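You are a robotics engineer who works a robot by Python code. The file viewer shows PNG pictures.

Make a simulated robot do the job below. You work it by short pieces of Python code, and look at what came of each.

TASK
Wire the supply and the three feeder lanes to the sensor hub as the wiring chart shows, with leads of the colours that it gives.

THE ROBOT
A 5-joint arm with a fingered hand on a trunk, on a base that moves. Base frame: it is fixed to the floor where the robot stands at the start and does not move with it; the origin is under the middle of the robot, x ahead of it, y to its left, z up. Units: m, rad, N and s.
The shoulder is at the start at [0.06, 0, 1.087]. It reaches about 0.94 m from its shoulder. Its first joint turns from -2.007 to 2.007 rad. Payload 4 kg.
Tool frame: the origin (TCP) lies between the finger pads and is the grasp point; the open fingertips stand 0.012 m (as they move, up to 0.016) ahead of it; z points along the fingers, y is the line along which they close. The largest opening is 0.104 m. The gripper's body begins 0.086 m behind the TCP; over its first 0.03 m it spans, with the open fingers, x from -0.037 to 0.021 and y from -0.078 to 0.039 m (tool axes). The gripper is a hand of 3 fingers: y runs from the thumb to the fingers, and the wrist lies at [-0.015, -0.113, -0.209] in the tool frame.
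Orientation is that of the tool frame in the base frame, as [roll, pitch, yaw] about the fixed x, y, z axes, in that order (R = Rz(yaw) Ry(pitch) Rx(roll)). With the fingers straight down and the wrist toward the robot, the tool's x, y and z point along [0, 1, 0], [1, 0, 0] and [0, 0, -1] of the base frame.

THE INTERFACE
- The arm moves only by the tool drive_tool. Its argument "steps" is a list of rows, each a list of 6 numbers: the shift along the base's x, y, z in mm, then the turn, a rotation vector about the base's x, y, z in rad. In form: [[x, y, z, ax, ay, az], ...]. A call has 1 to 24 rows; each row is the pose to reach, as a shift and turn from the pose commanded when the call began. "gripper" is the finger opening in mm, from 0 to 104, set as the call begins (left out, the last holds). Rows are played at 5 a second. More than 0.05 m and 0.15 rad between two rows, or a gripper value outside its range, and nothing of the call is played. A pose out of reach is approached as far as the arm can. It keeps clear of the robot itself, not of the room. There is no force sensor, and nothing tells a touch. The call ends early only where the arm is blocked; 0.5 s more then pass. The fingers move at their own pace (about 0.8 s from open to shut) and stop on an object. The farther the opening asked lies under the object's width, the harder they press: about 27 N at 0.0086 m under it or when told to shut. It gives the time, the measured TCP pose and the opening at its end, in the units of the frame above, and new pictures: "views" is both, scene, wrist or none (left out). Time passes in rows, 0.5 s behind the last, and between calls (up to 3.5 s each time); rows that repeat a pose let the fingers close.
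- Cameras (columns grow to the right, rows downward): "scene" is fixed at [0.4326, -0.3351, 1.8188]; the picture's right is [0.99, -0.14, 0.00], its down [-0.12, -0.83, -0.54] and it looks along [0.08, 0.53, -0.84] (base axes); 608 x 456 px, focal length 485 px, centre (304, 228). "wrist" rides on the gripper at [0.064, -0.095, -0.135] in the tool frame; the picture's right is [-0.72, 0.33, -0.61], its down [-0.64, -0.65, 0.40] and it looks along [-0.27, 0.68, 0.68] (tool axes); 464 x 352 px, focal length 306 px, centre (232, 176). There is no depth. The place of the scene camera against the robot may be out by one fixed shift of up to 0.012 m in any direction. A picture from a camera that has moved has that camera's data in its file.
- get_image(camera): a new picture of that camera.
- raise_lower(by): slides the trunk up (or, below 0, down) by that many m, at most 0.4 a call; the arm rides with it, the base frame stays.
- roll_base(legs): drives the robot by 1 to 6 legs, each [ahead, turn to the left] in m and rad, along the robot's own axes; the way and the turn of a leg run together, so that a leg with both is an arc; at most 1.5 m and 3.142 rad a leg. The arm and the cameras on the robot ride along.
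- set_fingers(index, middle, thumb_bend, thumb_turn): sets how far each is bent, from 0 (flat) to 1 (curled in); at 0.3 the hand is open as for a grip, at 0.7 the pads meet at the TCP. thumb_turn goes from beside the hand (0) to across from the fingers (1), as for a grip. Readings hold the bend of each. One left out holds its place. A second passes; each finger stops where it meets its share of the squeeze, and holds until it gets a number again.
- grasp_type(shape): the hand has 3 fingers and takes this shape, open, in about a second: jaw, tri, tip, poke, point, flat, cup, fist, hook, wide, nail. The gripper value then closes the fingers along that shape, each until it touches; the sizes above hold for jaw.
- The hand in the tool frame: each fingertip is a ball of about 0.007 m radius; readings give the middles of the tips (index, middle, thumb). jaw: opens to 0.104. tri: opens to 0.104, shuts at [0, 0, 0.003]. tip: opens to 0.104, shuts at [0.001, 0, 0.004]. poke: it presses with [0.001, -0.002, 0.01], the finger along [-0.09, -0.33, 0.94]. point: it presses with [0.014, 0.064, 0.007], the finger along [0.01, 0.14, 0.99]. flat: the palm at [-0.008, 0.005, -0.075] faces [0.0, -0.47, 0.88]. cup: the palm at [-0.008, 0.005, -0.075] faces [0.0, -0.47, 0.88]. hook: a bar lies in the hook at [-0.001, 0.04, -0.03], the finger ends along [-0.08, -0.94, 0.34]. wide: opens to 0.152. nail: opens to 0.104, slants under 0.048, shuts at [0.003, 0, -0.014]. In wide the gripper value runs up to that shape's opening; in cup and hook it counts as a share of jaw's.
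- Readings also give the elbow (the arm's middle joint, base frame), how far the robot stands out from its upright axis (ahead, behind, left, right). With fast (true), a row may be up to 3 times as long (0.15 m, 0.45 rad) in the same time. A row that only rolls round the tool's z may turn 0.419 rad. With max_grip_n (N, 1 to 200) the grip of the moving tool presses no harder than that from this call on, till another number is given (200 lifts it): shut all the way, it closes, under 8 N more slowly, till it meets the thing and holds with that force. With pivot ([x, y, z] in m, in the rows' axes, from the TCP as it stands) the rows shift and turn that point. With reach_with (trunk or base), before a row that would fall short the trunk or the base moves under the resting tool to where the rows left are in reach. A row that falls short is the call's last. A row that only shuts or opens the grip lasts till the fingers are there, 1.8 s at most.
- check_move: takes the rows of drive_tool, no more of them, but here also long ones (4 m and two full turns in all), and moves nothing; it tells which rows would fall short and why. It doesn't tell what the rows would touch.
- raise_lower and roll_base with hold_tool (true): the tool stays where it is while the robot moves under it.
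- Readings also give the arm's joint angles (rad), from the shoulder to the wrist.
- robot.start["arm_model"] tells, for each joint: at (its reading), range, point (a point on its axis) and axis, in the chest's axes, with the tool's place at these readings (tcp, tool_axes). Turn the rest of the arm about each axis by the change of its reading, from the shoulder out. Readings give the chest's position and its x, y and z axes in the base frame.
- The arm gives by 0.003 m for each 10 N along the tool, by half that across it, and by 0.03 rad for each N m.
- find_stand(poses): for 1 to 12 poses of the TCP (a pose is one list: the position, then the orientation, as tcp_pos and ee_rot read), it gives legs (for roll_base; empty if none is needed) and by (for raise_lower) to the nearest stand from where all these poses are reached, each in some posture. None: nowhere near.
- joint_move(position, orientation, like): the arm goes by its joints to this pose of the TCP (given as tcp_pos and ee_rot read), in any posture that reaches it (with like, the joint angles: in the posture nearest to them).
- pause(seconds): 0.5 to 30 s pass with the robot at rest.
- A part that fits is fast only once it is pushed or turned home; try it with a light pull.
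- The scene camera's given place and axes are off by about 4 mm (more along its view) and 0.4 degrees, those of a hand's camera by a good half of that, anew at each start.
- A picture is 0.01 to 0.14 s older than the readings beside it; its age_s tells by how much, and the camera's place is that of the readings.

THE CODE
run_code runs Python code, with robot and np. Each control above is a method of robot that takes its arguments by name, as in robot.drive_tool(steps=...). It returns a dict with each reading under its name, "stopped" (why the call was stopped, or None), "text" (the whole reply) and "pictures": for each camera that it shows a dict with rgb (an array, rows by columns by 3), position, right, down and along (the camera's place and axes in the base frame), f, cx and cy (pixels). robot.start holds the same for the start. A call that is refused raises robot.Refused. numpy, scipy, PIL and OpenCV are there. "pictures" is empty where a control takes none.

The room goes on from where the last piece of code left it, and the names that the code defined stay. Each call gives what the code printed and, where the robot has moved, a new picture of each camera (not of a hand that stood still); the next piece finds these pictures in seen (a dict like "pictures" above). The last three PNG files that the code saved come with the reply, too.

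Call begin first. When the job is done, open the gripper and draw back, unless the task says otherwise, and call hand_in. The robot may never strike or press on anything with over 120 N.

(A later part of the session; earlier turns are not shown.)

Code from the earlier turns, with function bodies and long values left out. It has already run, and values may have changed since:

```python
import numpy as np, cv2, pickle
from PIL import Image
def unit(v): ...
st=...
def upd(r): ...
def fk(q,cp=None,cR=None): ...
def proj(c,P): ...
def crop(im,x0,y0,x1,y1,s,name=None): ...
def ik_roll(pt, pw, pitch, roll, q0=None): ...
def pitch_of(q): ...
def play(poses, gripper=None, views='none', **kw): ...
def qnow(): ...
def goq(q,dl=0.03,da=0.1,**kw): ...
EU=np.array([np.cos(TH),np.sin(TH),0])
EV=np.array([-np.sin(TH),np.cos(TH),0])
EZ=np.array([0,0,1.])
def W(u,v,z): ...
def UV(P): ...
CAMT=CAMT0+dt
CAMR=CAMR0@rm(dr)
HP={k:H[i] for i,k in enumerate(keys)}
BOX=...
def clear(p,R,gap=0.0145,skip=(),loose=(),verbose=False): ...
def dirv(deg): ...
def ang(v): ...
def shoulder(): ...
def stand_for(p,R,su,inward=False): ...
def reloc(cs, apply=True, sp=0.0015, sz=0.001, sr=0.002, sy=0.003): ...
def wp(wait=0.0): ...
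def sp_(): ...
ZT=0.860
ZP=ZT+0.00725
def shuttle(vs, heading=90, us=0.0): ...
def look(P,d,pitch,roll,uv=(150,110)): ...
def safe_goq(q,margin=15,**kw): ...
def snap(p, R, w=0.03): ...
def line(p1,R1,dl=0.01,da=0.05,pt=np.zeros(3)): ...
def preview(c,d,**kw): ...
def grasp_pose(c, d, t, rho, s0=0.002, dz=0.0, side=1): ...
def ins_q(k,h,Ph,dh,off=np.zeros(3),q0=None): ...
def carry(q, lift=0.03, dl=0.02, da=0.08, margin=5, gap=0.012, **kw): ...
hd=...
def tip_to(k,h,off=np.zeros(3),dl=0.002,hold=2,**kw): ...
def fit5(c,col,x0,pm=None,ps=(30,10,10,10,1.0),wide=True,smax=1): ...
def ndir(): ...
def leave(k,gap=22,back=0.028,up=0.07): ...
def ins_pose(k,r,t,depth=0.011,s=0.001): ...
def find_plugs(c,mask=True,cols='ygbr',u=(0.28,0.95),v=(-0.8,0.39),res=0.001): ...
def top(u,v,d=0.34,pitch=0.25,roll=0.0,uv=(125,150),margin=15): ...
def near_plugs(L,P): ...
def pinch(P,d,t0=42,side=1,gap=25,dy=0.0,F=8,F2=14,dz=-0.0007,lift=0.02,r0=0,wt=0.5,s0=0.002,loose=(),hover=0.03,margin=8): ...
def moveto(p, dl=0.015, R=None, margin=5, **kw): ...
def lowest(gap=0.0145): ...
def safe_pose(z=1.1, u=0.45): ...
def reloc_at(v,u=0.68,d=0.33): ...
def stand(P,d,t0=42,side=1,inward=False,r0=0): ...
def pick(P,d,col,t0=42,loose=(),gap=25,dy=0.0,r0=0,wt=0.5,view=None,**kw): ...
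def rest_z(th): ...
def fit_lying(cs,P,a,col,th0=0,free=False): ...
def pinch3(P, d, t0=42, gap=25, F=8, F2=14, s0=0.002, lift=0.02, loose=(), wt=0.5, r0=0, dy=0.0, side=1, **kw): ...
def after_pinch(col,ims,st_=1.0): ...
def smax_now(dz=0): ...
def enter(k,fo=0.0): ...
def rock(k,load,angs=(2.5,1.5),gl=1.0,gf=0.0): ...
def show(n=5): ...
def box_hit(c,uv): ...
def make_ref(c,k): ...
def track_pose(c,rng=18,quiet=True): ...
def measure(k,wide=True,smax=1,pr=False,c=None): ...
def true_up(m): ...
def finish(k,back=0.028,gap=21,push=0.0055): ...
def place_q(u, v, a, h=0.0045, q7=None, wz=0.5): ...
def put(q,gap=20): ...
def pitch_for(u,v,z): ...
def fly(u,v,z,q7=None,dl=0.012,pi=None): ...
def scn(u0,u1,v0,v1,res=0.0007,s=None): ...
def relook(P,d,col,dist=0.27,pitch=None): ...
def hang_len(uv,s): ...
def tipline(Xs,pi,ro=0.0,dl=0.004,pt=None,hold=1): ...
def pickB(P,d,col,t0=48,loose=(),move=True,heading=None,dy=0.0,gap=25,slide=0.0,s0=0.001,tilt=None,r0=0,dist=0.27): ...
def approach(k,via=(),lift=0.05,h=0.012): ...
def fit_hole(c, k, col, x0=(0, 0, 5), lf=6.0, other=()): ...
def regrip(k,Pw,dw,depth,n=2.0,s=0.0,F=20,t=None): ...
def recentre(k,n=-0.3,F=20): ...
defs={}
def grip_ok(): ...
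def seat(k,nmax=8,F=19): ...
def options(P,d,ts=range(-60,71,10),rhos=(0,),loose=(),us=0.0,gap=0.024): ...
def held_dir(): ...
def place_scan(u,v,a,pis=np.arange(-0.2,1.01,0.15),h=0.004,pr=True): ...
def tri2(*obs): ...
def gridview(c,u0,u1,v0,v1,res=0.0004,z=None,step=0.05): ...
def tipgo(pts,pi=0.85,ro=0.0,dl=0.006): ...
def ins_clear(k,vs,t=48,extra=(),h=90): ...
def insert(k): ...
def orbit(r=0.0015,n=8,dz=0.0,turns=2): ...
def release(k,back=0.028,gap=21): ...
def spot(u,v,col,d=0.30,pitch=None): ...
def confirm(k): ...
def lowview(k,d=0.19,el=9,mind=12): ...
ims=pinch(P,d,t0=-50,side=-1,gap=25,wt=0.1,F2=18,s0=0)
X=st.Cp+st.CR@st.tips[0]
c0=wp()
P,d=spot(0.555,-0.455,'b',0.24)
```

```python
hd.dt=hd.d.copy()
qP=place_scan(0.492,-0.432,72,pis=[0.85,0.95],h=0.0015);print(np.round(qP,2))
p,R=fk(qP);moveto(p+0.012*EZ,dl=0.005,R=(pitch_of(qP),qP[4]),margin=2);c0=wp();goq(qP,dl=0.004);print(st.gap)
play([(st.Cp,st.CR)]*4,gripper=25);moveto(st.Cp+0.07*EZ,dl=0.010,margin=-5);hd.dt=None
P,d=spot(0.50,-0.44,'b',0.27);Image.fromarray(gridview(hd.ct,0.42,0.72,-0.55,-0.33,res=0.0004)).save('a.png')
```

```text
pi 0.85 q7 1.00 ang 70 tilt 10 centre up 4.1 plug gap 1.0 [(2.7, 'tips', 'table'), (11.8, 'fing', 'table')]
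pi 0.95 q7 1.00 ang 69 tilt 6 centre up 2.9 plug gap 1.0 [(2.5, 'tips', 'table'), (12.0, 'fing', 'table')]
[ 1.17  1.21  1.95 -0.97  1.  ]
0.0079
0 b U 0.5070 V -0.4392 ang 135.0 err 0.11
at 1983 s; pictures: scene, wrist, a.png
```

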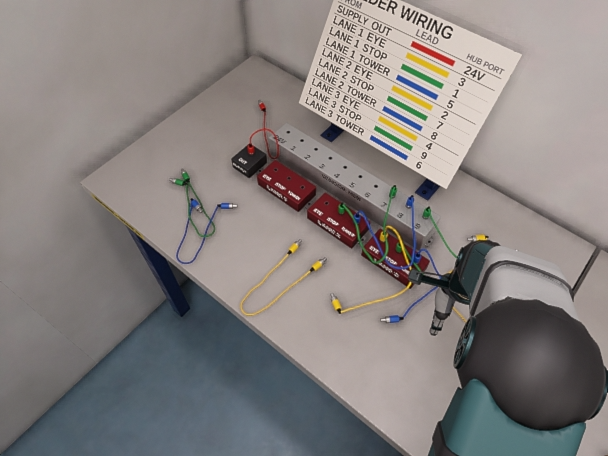

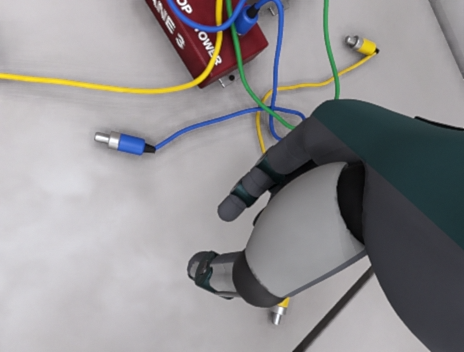

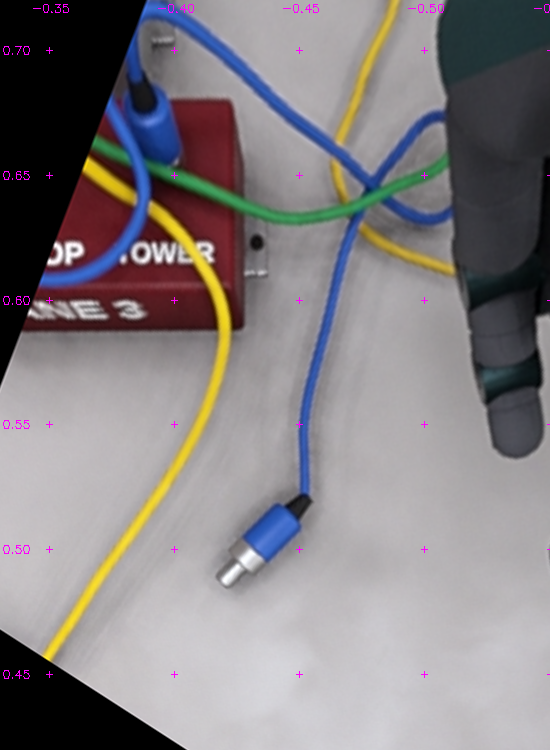

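```python
src='''
def sweep(P,d,a1,piv=-0.014,rad=0.037,pi=1.05):
    a0=ang(d);s=np.sign((a1-a0+180)%360-180);a1=a0+(a1-a0+180)%360-180;C=UV(P+piv*d)
    pt=lambda a,z:(C[0]+rad*np.cos(np.radians(a)),C[1]+rad*np.sin(np.radians(a)),z)
    upd(robot.grasp_type(shape='poke'));b=a0-s*28;e=a1-s*17
    tipgo([pt(b,0.96)],pi=pi,dl=0.02);tipgo([pt(b,0.885)],pi=pi,dl=0.012);tipgo([pt(b,0.8688)],pi=pi,dl=0.004)
    tipgo([pt(a,0.8688) for a in np.linspace(b,e,2+int(abs(e-b)/10))[1:]],pi=pi,dl=0.003)
    tipgo([pt(e-s*10,0.871),pt(e-s*10,0.96)],pi=pi,dl=0.009)
    upd(robot.grasp_type(shape='tip'));play([(st.Cp,st.CR)]*2,gripper=25)
'''
open('lib45.py','w').write(src);exec(src)
sweep(P,d,74)
P,d=spot(0.52,-0.44,'b',0.27);Image.fromarray(gridview(hd.ct,0.42,0.72,-0.55,-0.33,res=0.0004)).save('a.png')
```

```text
Traceback (most recent call last):
  File "code196", line 13, in <module>
    P,d=spot(0.52,-0.44,'b',0.27);Image.fromarray(gridview(hd.ct,0.42,0.72,-0.55,-0.33,res=0.0004)).save('a.png')
        ~~~~^^^^^^^^^^^^^^^^^^^^^
ValueError: min() iterable argument is empty
at 2002 s; pictures: scene, wrist
```

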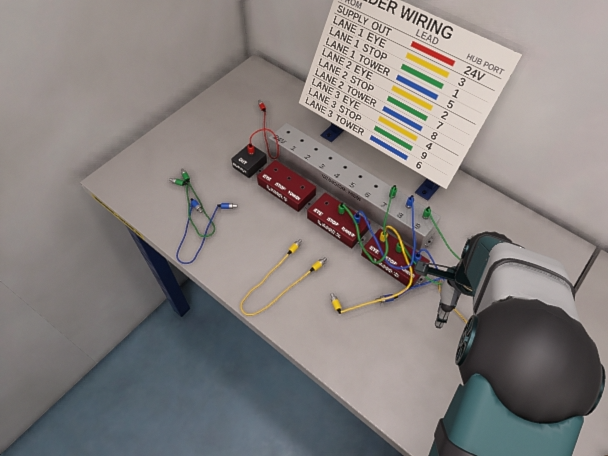

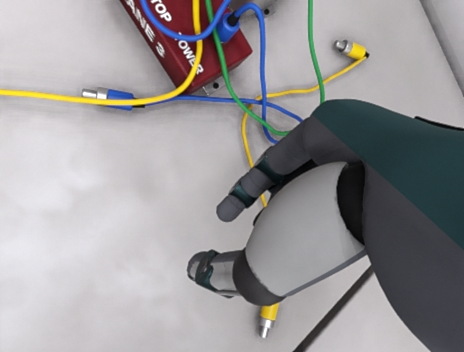

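```python
c=top(0.56,-0.43,0.27,0.3,uv=(140,130));Image.fromarray(gridview(c,0.44,0.70,-0.56,-0.32,res=0.0003)).save('a.png')
```

```text
at 2003 s; pictures: scene, wrist, a.png
```

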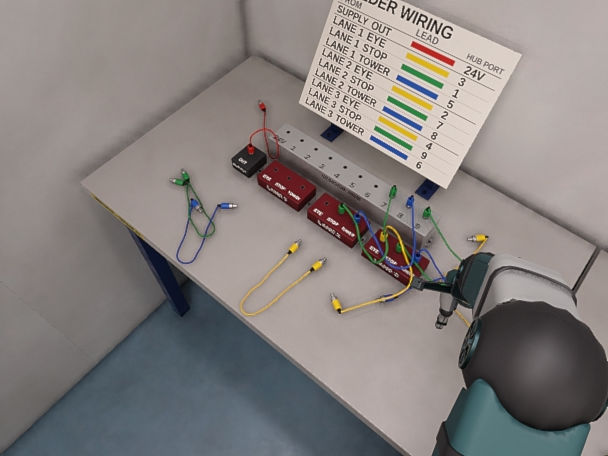

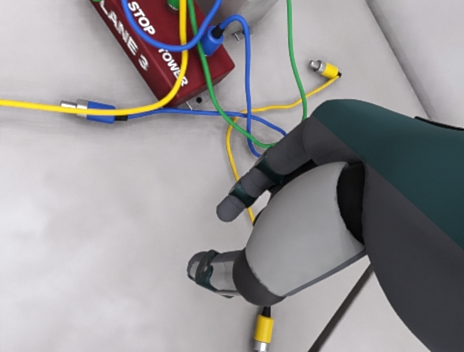

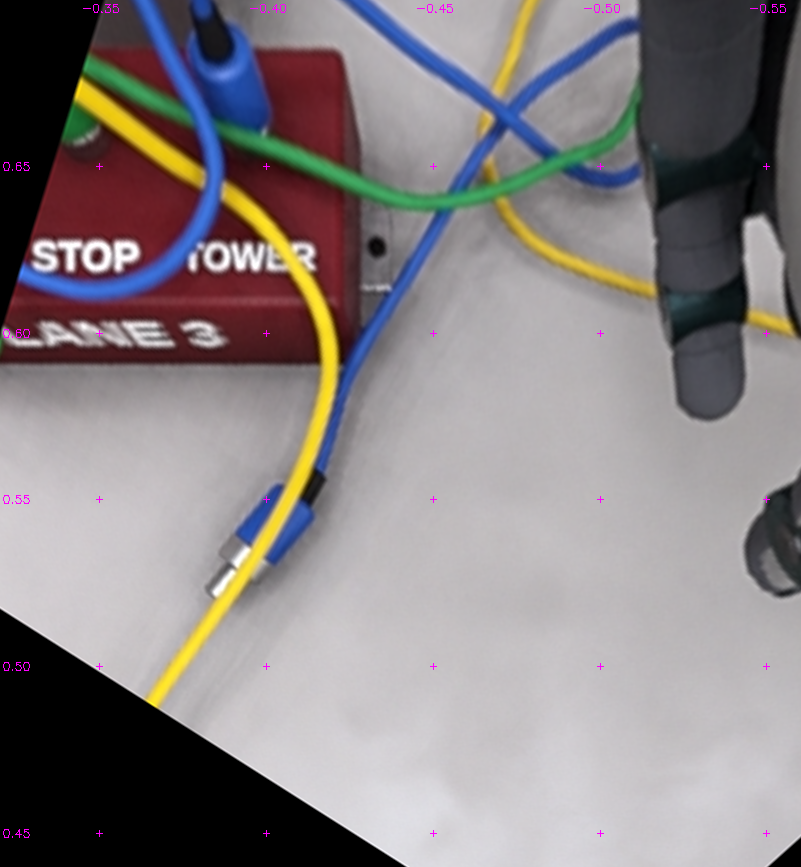

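```python
upd(robot.grasp_type(shape='poke'))
tipgo([(0.560,-0.383,0.96)],pi=1.05,dl=0.02);tipgo([(0.560,-0.383,0.885)],pi=1.05,dl=0.012);tipgo([(0.560,-0.383,0.8688)],pi=1.05,dl=0.004)
tipgo([(0.546,-0.405,0.8688),(0.530,-0.430,0.8688)],pi=1.05,dl=0.003);c0=wp()
tipgo([(0.556,-0.39,0.872),(0.556,-0.388,0.96)],pi=1.05,dl=0.006)
upd(robot.grasp_type(shape='tip'));play([(st.Cp,st.CR)]*2,gripper=25)
c=top(0.52,-0.41,0.30,0.2,uv=(150,130));F=find_plugs(c,cols='by');Image.fromarray(gridview(c,0.42,0.70,-0.56,-0.29,res=0.0004)).save('a.png')
```

```text
0 b U 0.5179 V -0.4354 ang 125.7 err 0.11
1 y U 0.5456 V -0.6398 ang 34.5 err 0.22
2 y U 0.7997 V -0.4826 ang 123.7 err 0.16
3 y U 0.4942 V -0.3208 ang 148.6 err 0.13
at 2026 s; pictures: scene, wrist, a.png
```

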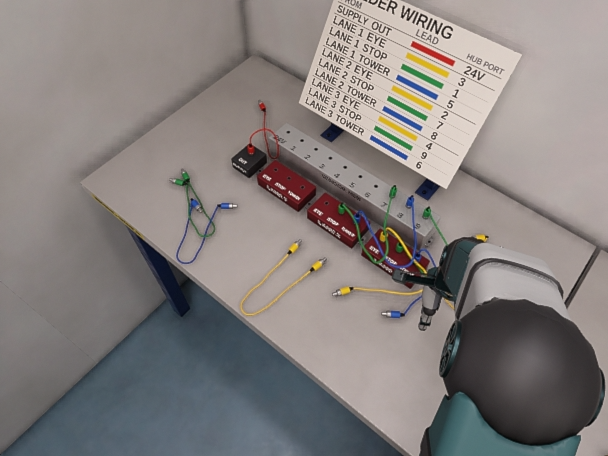

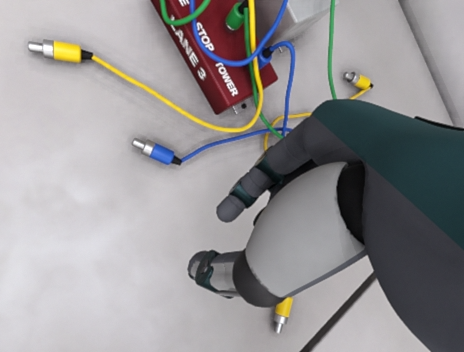

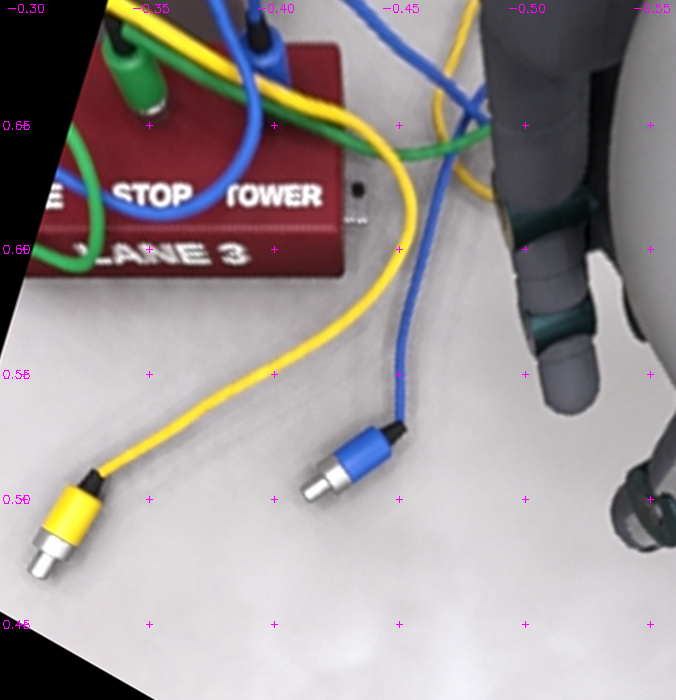

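```python
P,d,cA=relook(F[0][1],F[0][2],'b')
ims=pinch(P,d,t0=-8,side=1,gap=25,wt=0.1,F2=18,s0=0.001)
hd.dt=st.CR.T@d;Image.fromarray(np.hstack(ims)).save('a.png');assert st.gap>0.006
qP=place_scan(0.538,-0.456,74,pis=[0.1,0.25,0.4,0.55,0.7],h=0.0015);print(np.round(qP,2))
```

```text
relook U 0.5178 V -0.4349 ang 127.1 tilt -5.3 err 0.12
t,rho [-9.3 -0. ] q [ 1.13  1.1   1.74 -0.35 -0.24] e 0.0037 [(-0.7, 'tips', 'table'), (11.2, 'fing', 'table'), (16.8, 'thumb', 'table')]
Traceback (most recent call last):
  File "code199", line 2, in <module>
    ims=pinch(P,d,t0=-8,side=1,gap=25,wt=0.1,F2=18,s0=0.001)
AssertionError
at 2027 s; pictures: scene, wrist
```

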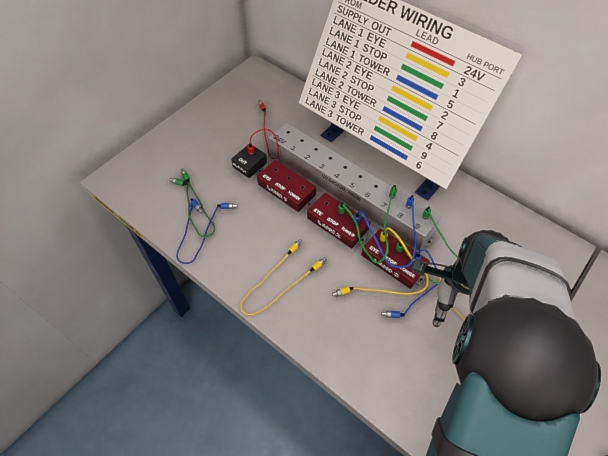

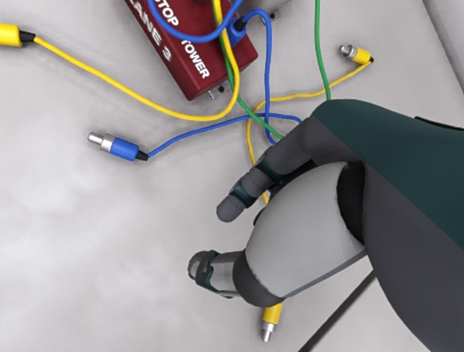

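```python
d=unit(d*[1,1,0]);P=P*[1,1,0]+ZP*EZ
ims=pinch(P,d,t0=-8,side=1,gap=25,wt=0.1,F2=18,s0=0.001)
hd.dt=st.CR.T@d;Image.fromarray(np.hstack(ims)).save('a.png');assert st.gap>0.006
qP=place_scan(0.538,-0.456,74,pis=[0.1,0.25,0.4,0.55,0.7],h=0.0015);print(np.round(qP,2))
```

```text
t,rho [-9.3 -0. ] q [ 1.13  1.1   1.75 -0.37 -0.27] e 0.0000 [(-0.7, 'tips', 'table'), (10.9, 'fing', 'table'), (16.4, 'thumb', 'table')]
closed gap 8.1 held up 2.3 2.2 [ 0.0008  0.0114  0.0039 -0.0003 -0.013   0.0031]
lifted gap 5.5 [ 0.0008  0.0108  0.0047  0.0002 -0.011   0.0028]
Traceback (most recent call last):
  File "code200", line 3, in <module>
    hd.dt=st.CR.T@d;Image.fromarray(np.hstack(ims)).save('a.png');assert st.gap>0.006
                                                                         ^^^^^^^^^^^^
AssertionError
at 2037 s; pictures: scene, wrist, a.png
```

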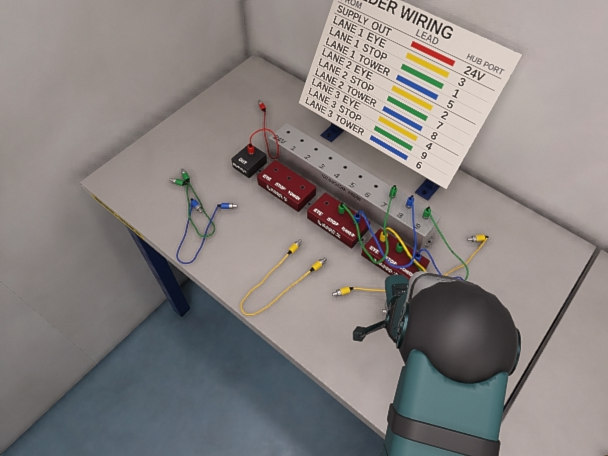

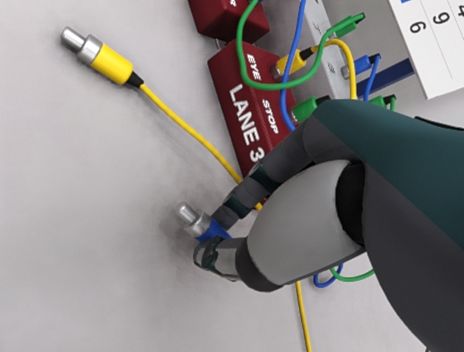

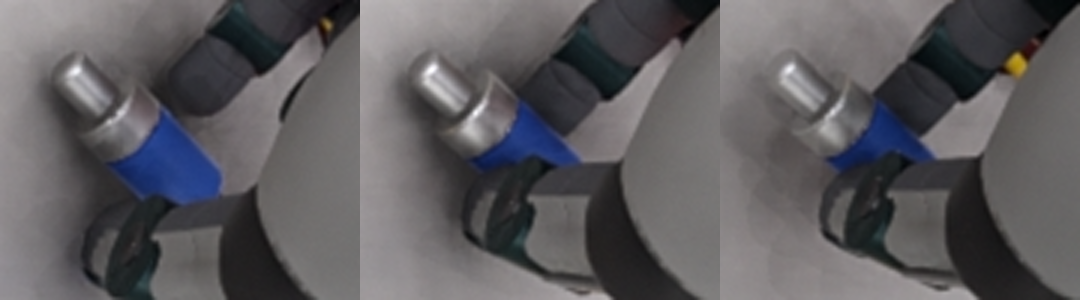

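```python
qP=place_scan(0.538,-0.456,74,pis=[0.1,0.25,0.4,0.55,0.7],h=0.0015);print(np.round(qP,2))
p,R=fk(qP);moveto(p+0.012*EZ,dl=0.005,R=(pitch_of(qP),qP[4]),margin=2);goq(qP,dl=0.004);c0=wp();print(st.gap)
play([(st.Cp,st.CR)]*4,gripper=25);moveto(st.Cp+0.07*EZ,dl=0.010,margin=-5);hd.dt=None
P,d=spot(0.535,-0.455,'b',0.27);Image.fromarray(gridview(hd.ct,0.46,0.68,-0.55,-0.35,res=0.0003)).save('a.png')
```

```text
pi 0.10 q7 0.55 ang 73 tilt -11 centre up 10.9 plug gap 12.4 [(1.5, 'tips', 'table'), (7.1, 'fing', 'table')]
pi 0.25 q7 0.60 ang 72 tilt -16 centre up 9.0 plug gap 8.6 [(1.5, 'tips', 'table'), (8.8, 'fing', 'table')]
pi 0.40 q7 0.65 ang 71 tilt -22 centre up 7.0 plug gap 4.7 [(1.5, 'tips', 'table'), (10.2, 'fing', 'table')]
pi 0.55 q7 0.70 ang 71 tilt -29 centre up 5.4 plug gap 1.0 [(1.8, 'tips', 'table'), (11.6, 'fing', 'table')]
pi 0.70 q7 0.75 ang 73 tilt -35 centre up 7.3 plug gap 1.0 [(5.6, 'tips', 'table'), (16.1, 'fing', 'table')]
[ 1.23  1.1   1.7  -0.21  0.7 ]
0.0044
0 b U 0.5386 V -0.4558 ang 89.6 err 0.14
at 2047 s; pictures: scene, wrist, a.png
```

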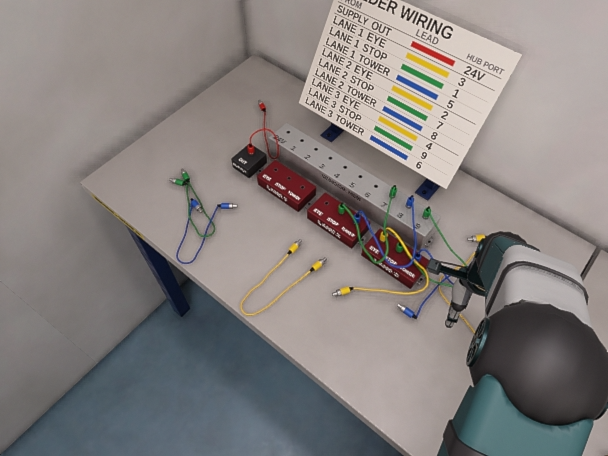

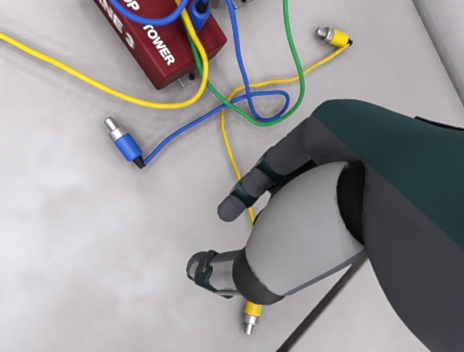

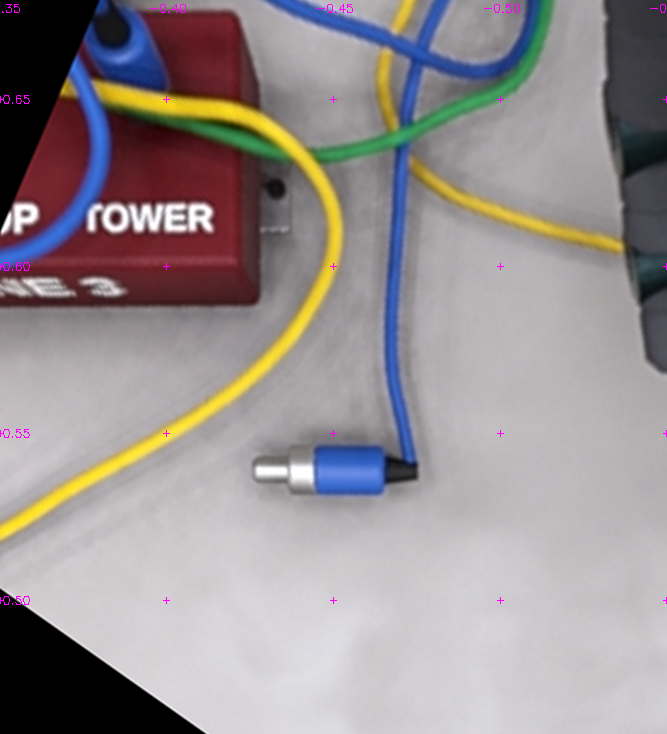

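```python
best=[]
for ro in np.arange(-2.9,2.9,0.2):
  for pi in (0.0,0.3,0.6):
    q,e=ik_roll(np.zeros(3),W(0.36,-0.80,1.08),pi,ro,qnow())
    if e>0.001: continue
    p,R=fk(q);C=p+R@CAMT;T=W(0.0,-1.35,0.1)-C;v=(R@CAMR).T@T;uv=np.array([232+306*v[0]/v[2],176+306*v[1]/v[2]])
    if v[2]>0: best.append((np.linalg.norm(uv-[150,130]),q,uv))
best.sort(key=lambda b:b[0]);print([(round(b[0]),np.round(b[1],2)) for b in best[:3]])
safe_goq(best[0][1],dl=0.04,da=0.13);c=wp(0.5);im=c['rgb'].copy()
for u in (-0.3,0,0.3):
    for v in (-1.0,-1.2,-1.4,-1.6):
        X=W(u,v,0)
        if (X-c['position'])@c['along']>0.1:
            x,y=proj(c,X);cv2.putText(im,'%.1f,%.1f'%(u,v),(int(x),int(y)),0,0.33,(255,0,255),1);cv2.circle(im,(int(x),int(y)),2,(255,255,0),-1)
Image.fromarray(cv2.resize(im,None,fx=2,fy=2)).save('a.png')
```

```text
[(149, array([1.93, 0.28, 2.32, 0.53, 2.3 ])), (153, array([1.91, 0.28, 2.33, 0.53, 2.5 ])), (161, array([1.89, 0.28, 2.33, 0.53, 2.7 ]))]
at 2053 s; pictures: scene, wrist, a.png
```

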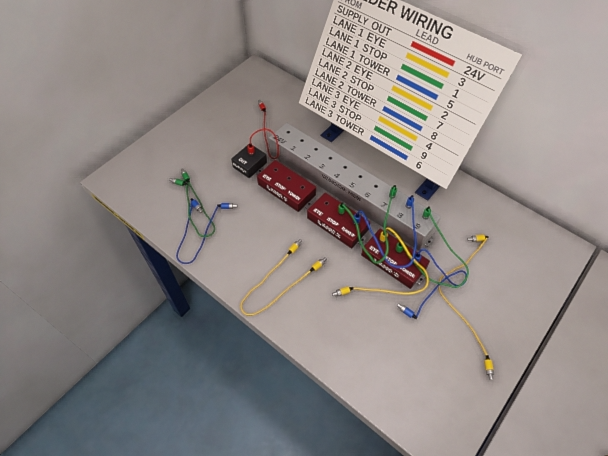

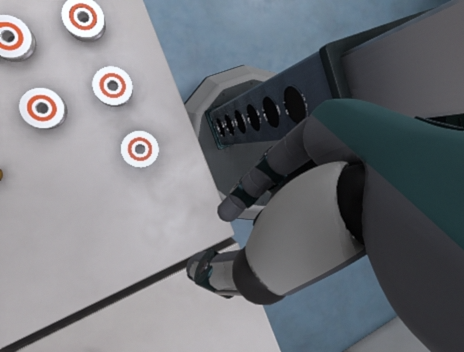

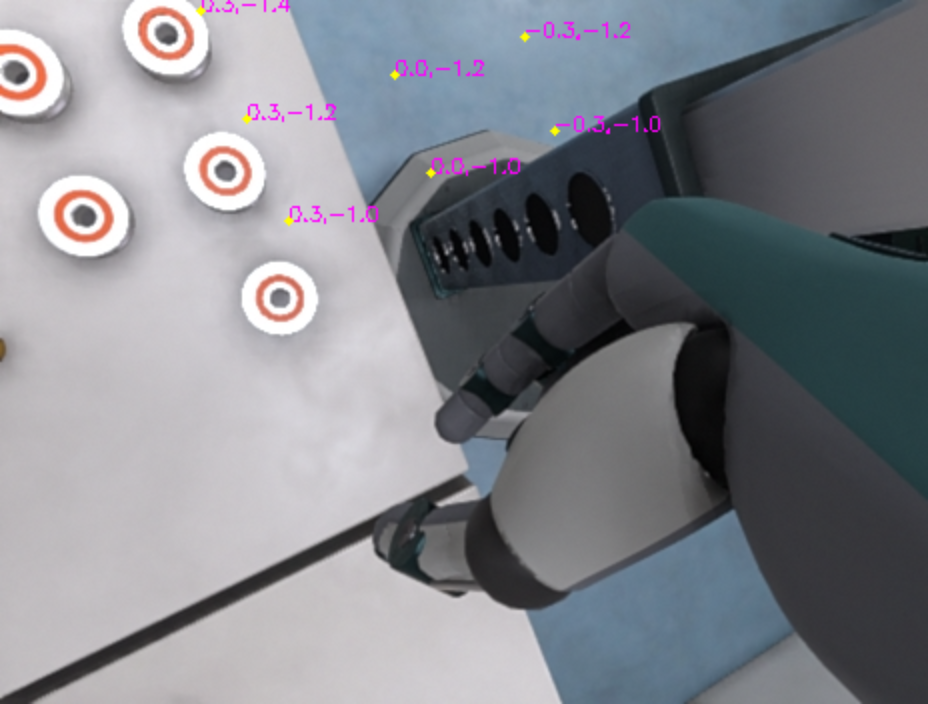

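```python
safe_pose();vs=stand(P,d,t0=40);shuttle(vs,90)
pickB(P,d,'b',t0=40,move=False,s0=0.002)
```

```text
stand V -0.958 r 40.0
shoulder [-0.0001 -0.9563  1.2855] heading 89.9
relook U 0.5398 V -0.4577 ang 92.3 tilt -7.7 err 0.11
two views [-0.8  0.   1.9] ang 93.0 tilt -7.8 err 0.15
t,rho [34.8  0.9] q [ 0.87  1.39  1.19 -0.31  0.84] e 0.0000 [(-0.8, 'tips', 'table'), (10.4, 'fing', 'table'), (13.1, 'thumb', 'table')]
closed gap 8.1 held up 2.8 1.9 [ 0.0014  0.0089  0.0045  0.0026 -0.0146  0.0038]
lifted gap 9.1 [ 0.0023  0.0099  0.0042  0.0021 -0.0133  0.0038]
in hand [35.7 -3.1  0.2 -1.1 -0.4] sc 21 prior t 34.8 y -0.4
at 2075 s; pictures: scene, wrist, a.png
```

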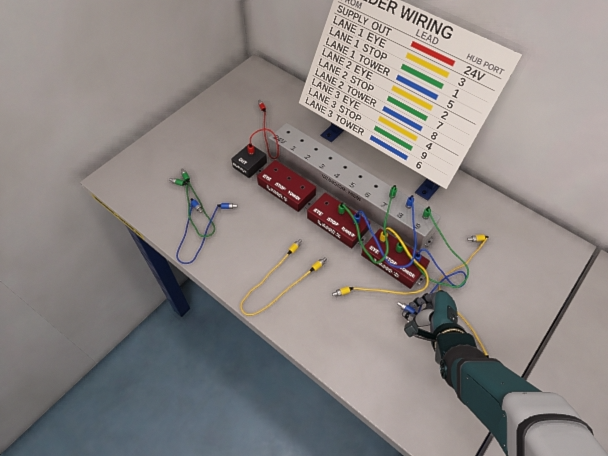

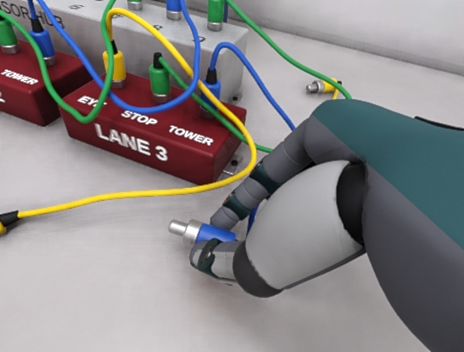

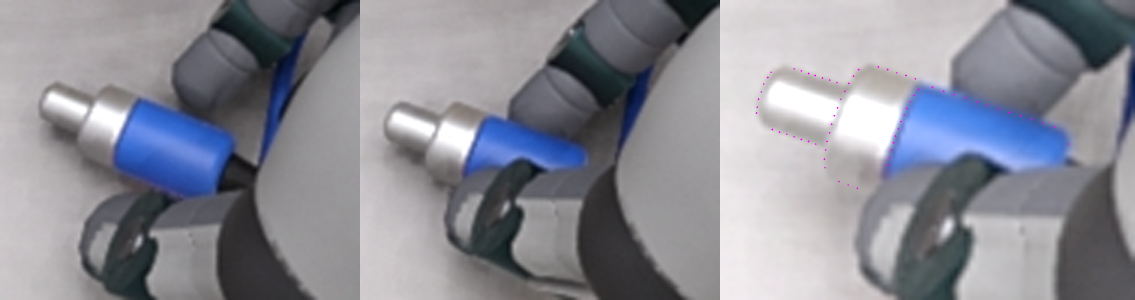

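```python
fly(0.55,-0.48,0.96,dl=0.010,pi=0.85)
for i in range(3):
    fly(0.58,-0.55,1.0,dl=0.012,pi=0.85);shuttle(UV(shoulder())[1]+(0.15,0.15,0.19)[i],90)
print(UV(st.Cp),st.gap);c=wp(0.5)
x,sc=fit5(c,'b',hd.x,pm=hd.pm,ps=hd.ps);print(np.round(x,1),sc)
```

```text
shoulder [ 0.0009 -0.8037  1.2866] heading 89.7
shoulder [ 0.0026 -0.6518  1.2871] heading 89.4
shoulder [ 0.0029 -0.4608  1.2865] heading 89.5
[ 0.5823 -0.3581  1.0001] 0.0096
[35.5 -2.3  0.5 -1.3 -0.6] 30.53701119353852
at 2091 s; pictures: scene, wrist
```

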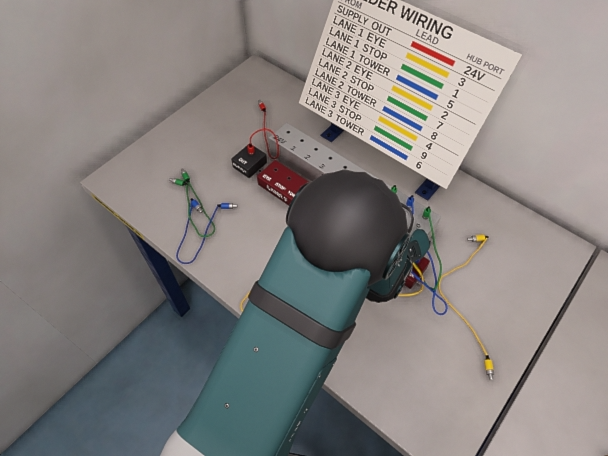

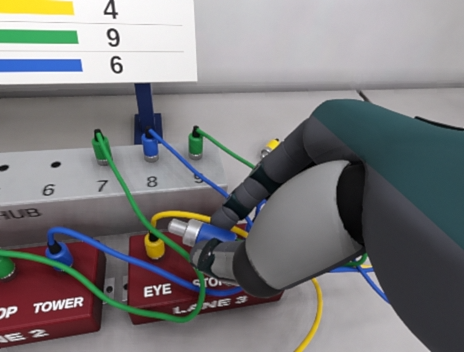

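```python
fly(0.62,-0.29,1.04,dl=0.008,pi=0.75);c=wp(0.5)
x,sc=fit5(c,'b',hd.x,pm=hd.pm,ps=hd.ps);print(np.round(x,1),sc,st.gap)
reloc([c])
```

```text
[35.8 -3.2  0.2 -1.6 -0.4] 19.1242754976006 0.0092
reloc holes [['H4', 'H5', 'H6', '2E']] shift UV [ 0.0655 -0.7767 -0.1425] rot [ 1.7114  0.0917 -1.2061] cost 1.8
at 2094 s; pictures: scene, wrist
```

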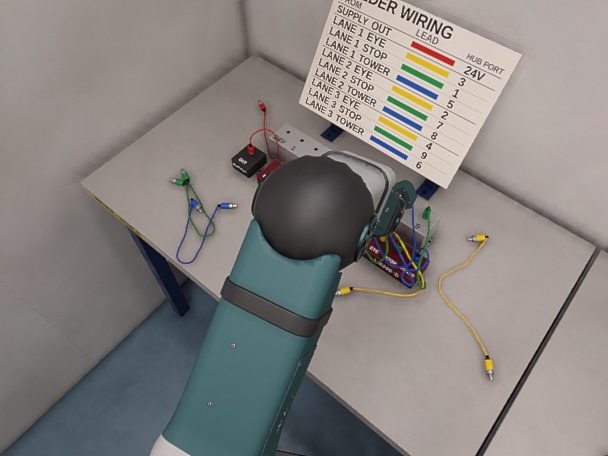

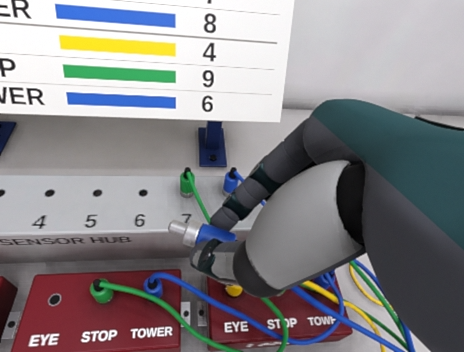

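```python
s0=sp_()
q=ins_q('H6',0.06,hd.P,hd.d,off=-0.05*EU-0.02*EV);carry(q,lift=0.0,dl=0.01,da=0.06);s1=sp_();c=wp(0.5)
x,sc=fit5(c,'b',hd.x,pm=hd.pm,ps=hd.ps);print(np.round(x,1),sc,st.gap)
Image.fromarray(np.hstack([crop(x['rgb'],340,170,480,320,4) for x in (s0,s1)])).save('a.png')
```

```text
[35.1 -3.3  0.3 -2.3 -0.6] 17.360766622688935 0.0089
at 2103 s; pictures: scene, wrist, a.png
```

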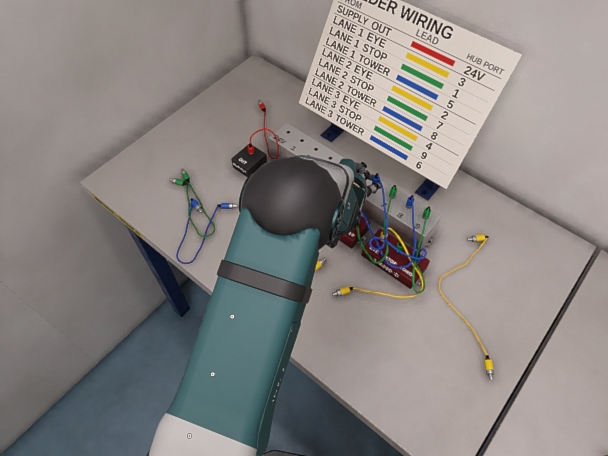

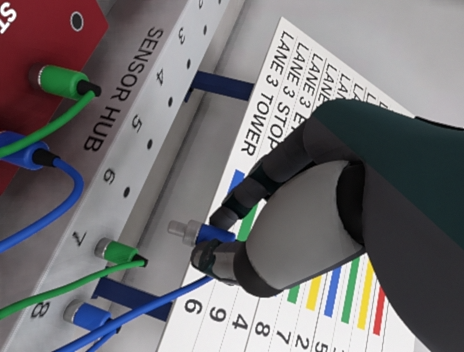

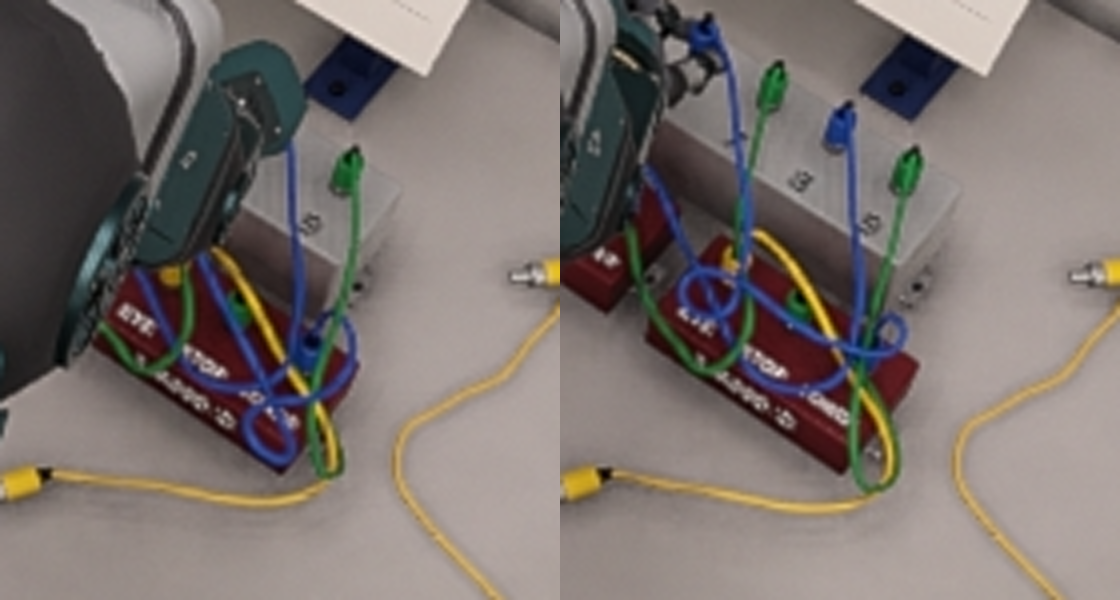

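```python
carry(ins_q('H6',0.04,hd.P,hd.d),lift=0.0,dl=0.008);hd.bias=np.zeros(3);hd.k='H6'
tip_to('H6',0.012,dl=0.006);hd.ps[0]=2;m=measure('H6',pr=True);hd.ims=[m['im']];show(1)
```

```text
holes [('H3', [0.0, -1.1]), ('H4', [0.0, -1.2]), ('H5', [-0.1, -1.2]), ('H6', [-0.1, -1.3])] dUV [ 0.4 -0.6  0.3] rot [-0.4 -0.8 -0.4]
x [34.9 -3.7  0.8 -3.  -0.5] sc 19 nh 4| fwd -0.1 left -1.6 up 12.81 | lean -1.6 -1.2 | held 0.3
at 2111 s; pictures: scene, wrist, a.png
```

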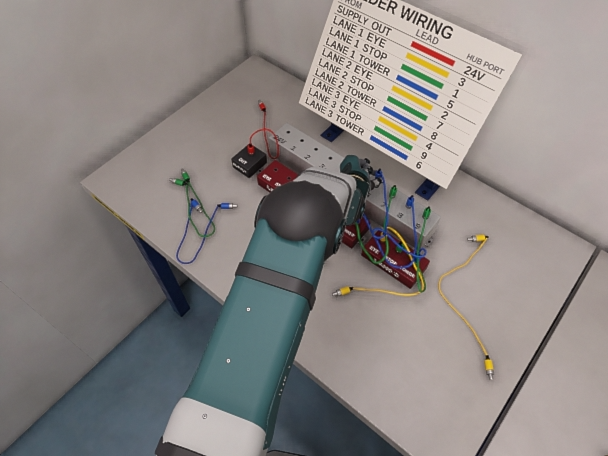

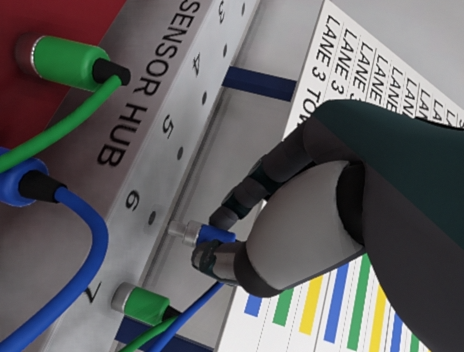

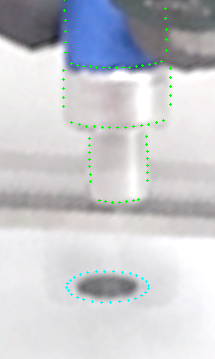

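```python
cl=clear(*fk(ins_q('H6',-0.013,hd.P,hd.d)),0.02);print(cl);assert cl[0][0]>3
m=enter('H6');show(3)
```

```text
[(7.1, 'tips', 'HUB'), (14.2, 'fing', 'HUB'), (14.7, 'thumb', 'HUB'), (17.4, 'tips', 'plugH7'), (22.8, 'thumb', 'plugH7')]
x [35.2 -3.9  0.8 -2.8 -0.3] sc 20 nh 4| fwd 0.9 left -0.3 up 2.81 | lean 0.3 -0.3 | held -0.5
x [35.  -3.9  0.8 -2.9 -0.4] sc 20 nh 4| fwd -0.4 left 0.0 up 2.63 | lean 0.1 -0.3 | held 0.4
x [34.9 -4.5  1.8 -2.7 -0.4] sc 18 nh 30| fwd 0.2 left -0.2 up -0.00 | lean 0.2 -0.1 | held 0.9
x [35.  -2.9  1.5 -5.7 -0.4] sc 2 nh 29| fwd -2.4 left -0.8 up -2.57 | lean -1.3 -2.7 | held 0.2
true up -2.92 load -0.3 gap 0.0004
at 2116 s; pictures: scene, wrist, a.png
```

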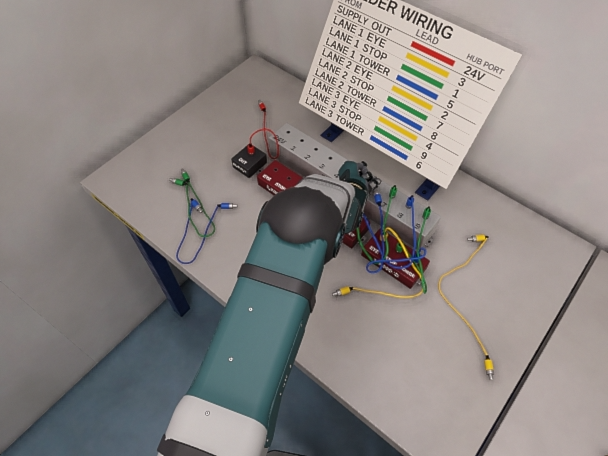

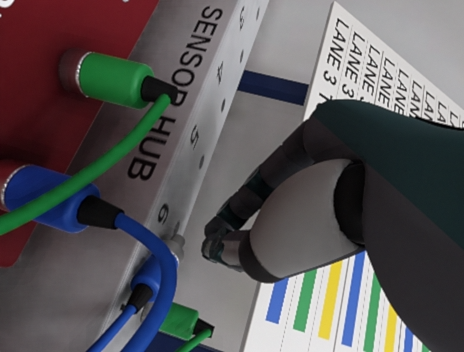

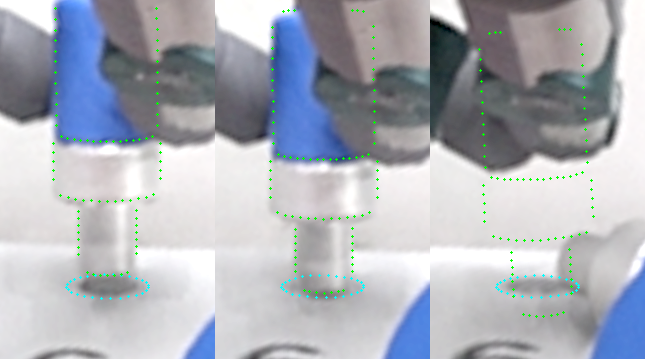

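```python
n=unit(ndir()*[1,1,0]);R=st.CR.copy();p=st.Cp.copy()
q,e=snap(p+0.005*n+0.03*EZ,R);play(line(*fk(q),dl=0.005));c0=wp()
q,e=snap(p+0.04*n+0.09*EZ,R);play(line(*fk(q),dl=0.01),gripper=25);c1=wp()
q,e=look(W(0.71,-0.245,0.93),0.24,0.5,0.0,uv=(130,130));print(e,clear(*fk(q),0.025));safe_goq(q,dl=0.02,da=0.1);c=wp(0.5)
Image.fromarray(gridview(c,0.60,0.78,-0.36,-0.14,res=0.0003,z=0.9329)).save('a.png')
Image.fromarray(np.hstack([c0['rgb'],c1['rgb']])).save('b.png')
```

```text
1.3314876440498914e-11 [(31.9, 'fing', 'plugH8'), (33.3, 'tips', 'plugH8'), (44.9, 'palm', 'chart'), (45.0, 'tips', 'plugH9'), (45.2, 'mid', 'chart')]
at 2124 s; pictures: scene, wrist, a.png, b.png
```

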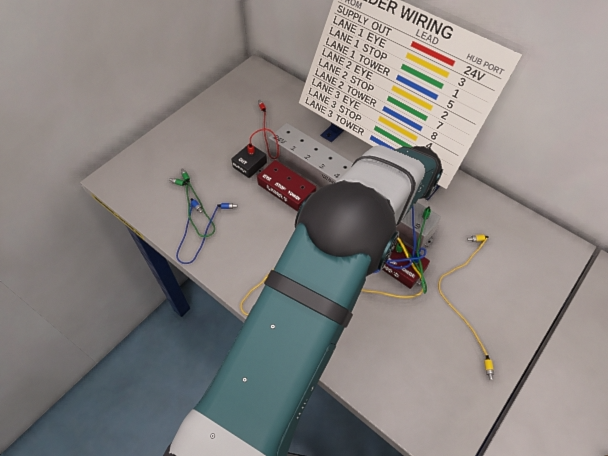

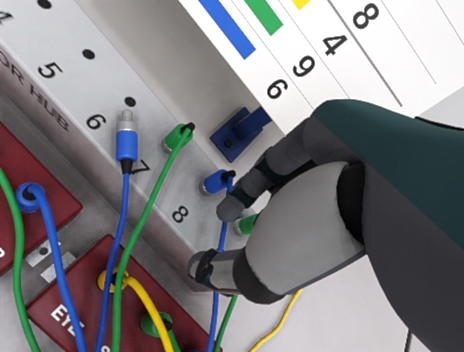

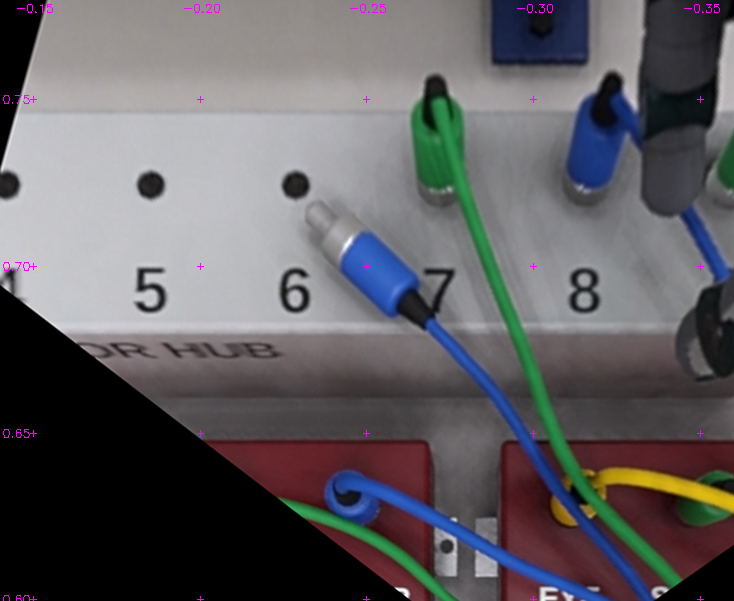

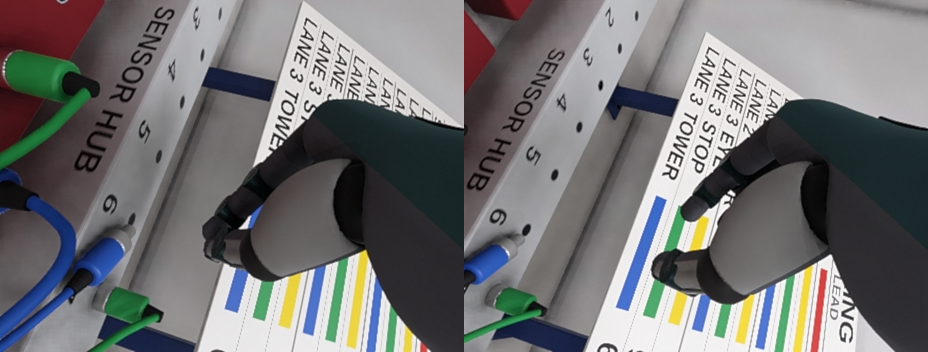

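```python
src='''
import contextlib
@contextlib.contextmanager
def level(z):
    g=globals();a,b=g['ZT'],g['ZP'];g['ZT'],g['ZP']=z,z+b-a
    try: yield
    finally: g['ZT'],g['ZP']=a,b
'''
open('lib46.py','w').write(src);exec(src)
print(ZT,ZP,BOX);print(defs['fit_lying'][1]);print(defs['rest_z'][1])
with level(HP['H6'][2]):
    P,d,e,th=fit_lying([c],W(0.699,-0.254,ZP),45,'b');print(UV(P),ang(d),e,th)
    d=unit(d*[1,1,0])
    for t in (42,48,52):
        p,R=grasp_pose(P,d,t,0,s0=0.001,dz=-0.0007);print(t,stand_for(p,R,0.0),[x for x in clear(p,R,0.025)])
```

```text
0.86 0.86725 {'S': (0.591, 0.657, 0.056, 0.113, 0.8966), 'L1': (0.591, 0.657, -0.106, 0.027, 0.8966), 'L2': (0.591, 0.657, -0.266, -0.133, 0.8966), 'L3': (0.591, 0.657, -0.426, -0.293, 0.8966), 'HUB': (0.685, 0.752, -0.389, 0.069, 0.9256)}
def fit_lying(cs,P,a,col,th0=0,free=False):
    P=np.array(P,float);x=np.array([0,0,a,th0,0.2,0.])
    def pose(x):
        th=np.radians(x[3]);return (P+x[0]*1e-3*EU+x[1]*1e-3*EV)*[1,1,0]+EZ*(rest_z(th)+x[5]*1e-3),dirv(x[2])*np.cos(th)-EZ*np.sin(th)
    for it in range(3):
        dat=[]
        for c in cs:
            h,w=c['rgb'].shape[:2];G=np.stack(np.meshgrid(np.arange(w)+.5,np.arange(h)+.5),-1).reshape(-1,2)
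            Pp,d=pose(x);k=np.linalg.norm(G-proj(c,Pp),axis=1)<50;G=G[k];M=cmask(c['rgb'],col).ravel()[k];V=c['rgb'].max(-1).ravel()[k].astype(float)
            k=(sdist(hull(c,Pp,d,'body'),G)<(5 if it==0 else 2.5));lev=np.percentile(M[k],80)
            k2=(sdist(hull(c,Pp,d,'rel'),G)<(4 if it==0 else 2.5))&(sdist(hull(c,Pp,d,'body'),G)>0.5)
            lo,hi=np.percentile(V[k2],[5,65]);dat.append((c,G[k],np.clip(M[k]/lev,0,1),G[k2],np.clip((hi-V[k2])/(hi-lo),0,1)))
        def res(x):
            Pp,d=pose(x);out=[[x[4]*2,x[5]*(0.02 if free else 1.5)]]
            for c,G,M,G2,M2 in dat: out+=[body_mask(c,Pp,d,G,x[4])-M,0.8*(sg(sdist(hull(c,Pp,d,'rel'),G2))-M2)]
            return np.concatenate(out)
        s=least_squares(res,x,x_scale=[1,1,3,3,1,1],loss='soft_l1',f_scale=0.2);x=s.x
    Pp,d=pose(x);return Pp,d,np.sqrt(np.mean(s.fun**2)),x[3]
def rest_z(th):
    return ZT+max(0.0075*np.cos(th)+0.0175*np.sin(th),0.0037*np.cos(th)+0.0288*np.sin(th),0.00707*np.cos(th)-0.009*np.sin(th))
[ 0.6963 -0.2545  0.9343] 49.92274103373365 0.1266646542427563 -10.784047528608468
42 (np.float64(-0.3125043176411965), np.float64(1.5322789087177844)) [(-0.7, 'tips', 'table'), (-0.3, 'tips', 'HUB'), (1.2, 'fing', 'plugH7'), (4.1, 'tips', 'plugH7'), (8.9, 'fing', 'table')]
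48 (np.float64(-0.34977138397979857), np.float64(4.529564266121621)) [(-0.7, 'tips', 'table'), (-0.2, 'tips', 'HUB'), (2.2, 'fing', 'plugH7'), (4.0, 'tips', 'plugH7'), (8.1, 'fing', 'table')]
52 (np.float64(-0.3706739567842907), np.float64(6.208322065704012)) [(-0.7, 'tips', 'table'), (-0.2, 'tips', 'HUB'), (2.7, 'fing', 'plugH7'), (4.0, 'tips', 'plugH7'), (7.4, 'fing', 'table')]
at 2124 s; pictures: none, as the robot has not moved
```

```python
safe_pose();shuttle(-0.36,90);reloc_at(-0.15)
q,e=look(P,0.25,0.55,0.0,uv=(130,140));safe_goq(q,dl=0.03,da=0.1);cA=wp(0.5);reloc([cA]);cA=wp(0.5)
with level(HP['H6'][2]):
    q=preview(P,d,t0=50);print(clear(*fk(q),0.025))
qa,e=snap(fk(q)[0]+0.05*EZ,fk(q)[1]);safe_goq(qa,dl=0.03,da=0.1,gripper=25,margin=8);safe_goq(q,margin=5);cB=wp(0.5)
with level(HP['H6'][2]):
    for cs in ([cA],[cB],[cA,cB]):
        P1,d1,e,th=fit_lying(cs,P,ang(d),'b');print(UV(P1),ang(d1),e,th)
uv=proj(cB,P1);Image.fromarray(crop(cB['rgb'],int(uv[0])-70,int(uv[1])-60,int(uv[0])+70,int(uv[1])+50,6)).save('a.png')
```

```text
shoulder [ 0.0044 -0.3613  1.2864] heading 89.8
reloc holes [['H3', 'H4', 'H5', 'H6', '1S', '1T', '2E']] shift UV [-0.3337  1.1687 -0.776 ] rot [-0.4102  0.0216 -2.5806] cost 1.3
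reloc holes [['H4', 'H5', 'H6']] shift UV [1.0045 0.8223 0.7238] rot [ 0.4878 -0.0442  0.5307] cost 0.7
[(36.1, 'tips', 'plug2T'), (39.8, 'tips', 'table'), (42.6, 'tips', 'plug3E'), (44.2, 'mid', 'plug3E'), (44.9, 'fing', 'plug3E')]
[ 0.6966 -0.2551  0.9343] 51.24386180994329 0.12939548837645098 -10.427911211196815
[ 0.6966 -0.2544  0.9337] 49.750852676529966 0.15285726876886735 -6.093178562100392
[ 0.6982 -0.2546  0.9318] 50.58663126035168 0.1698293131198296 -7.891122926345582
at 2137 s; pictures: scene, wrist, a.png
```

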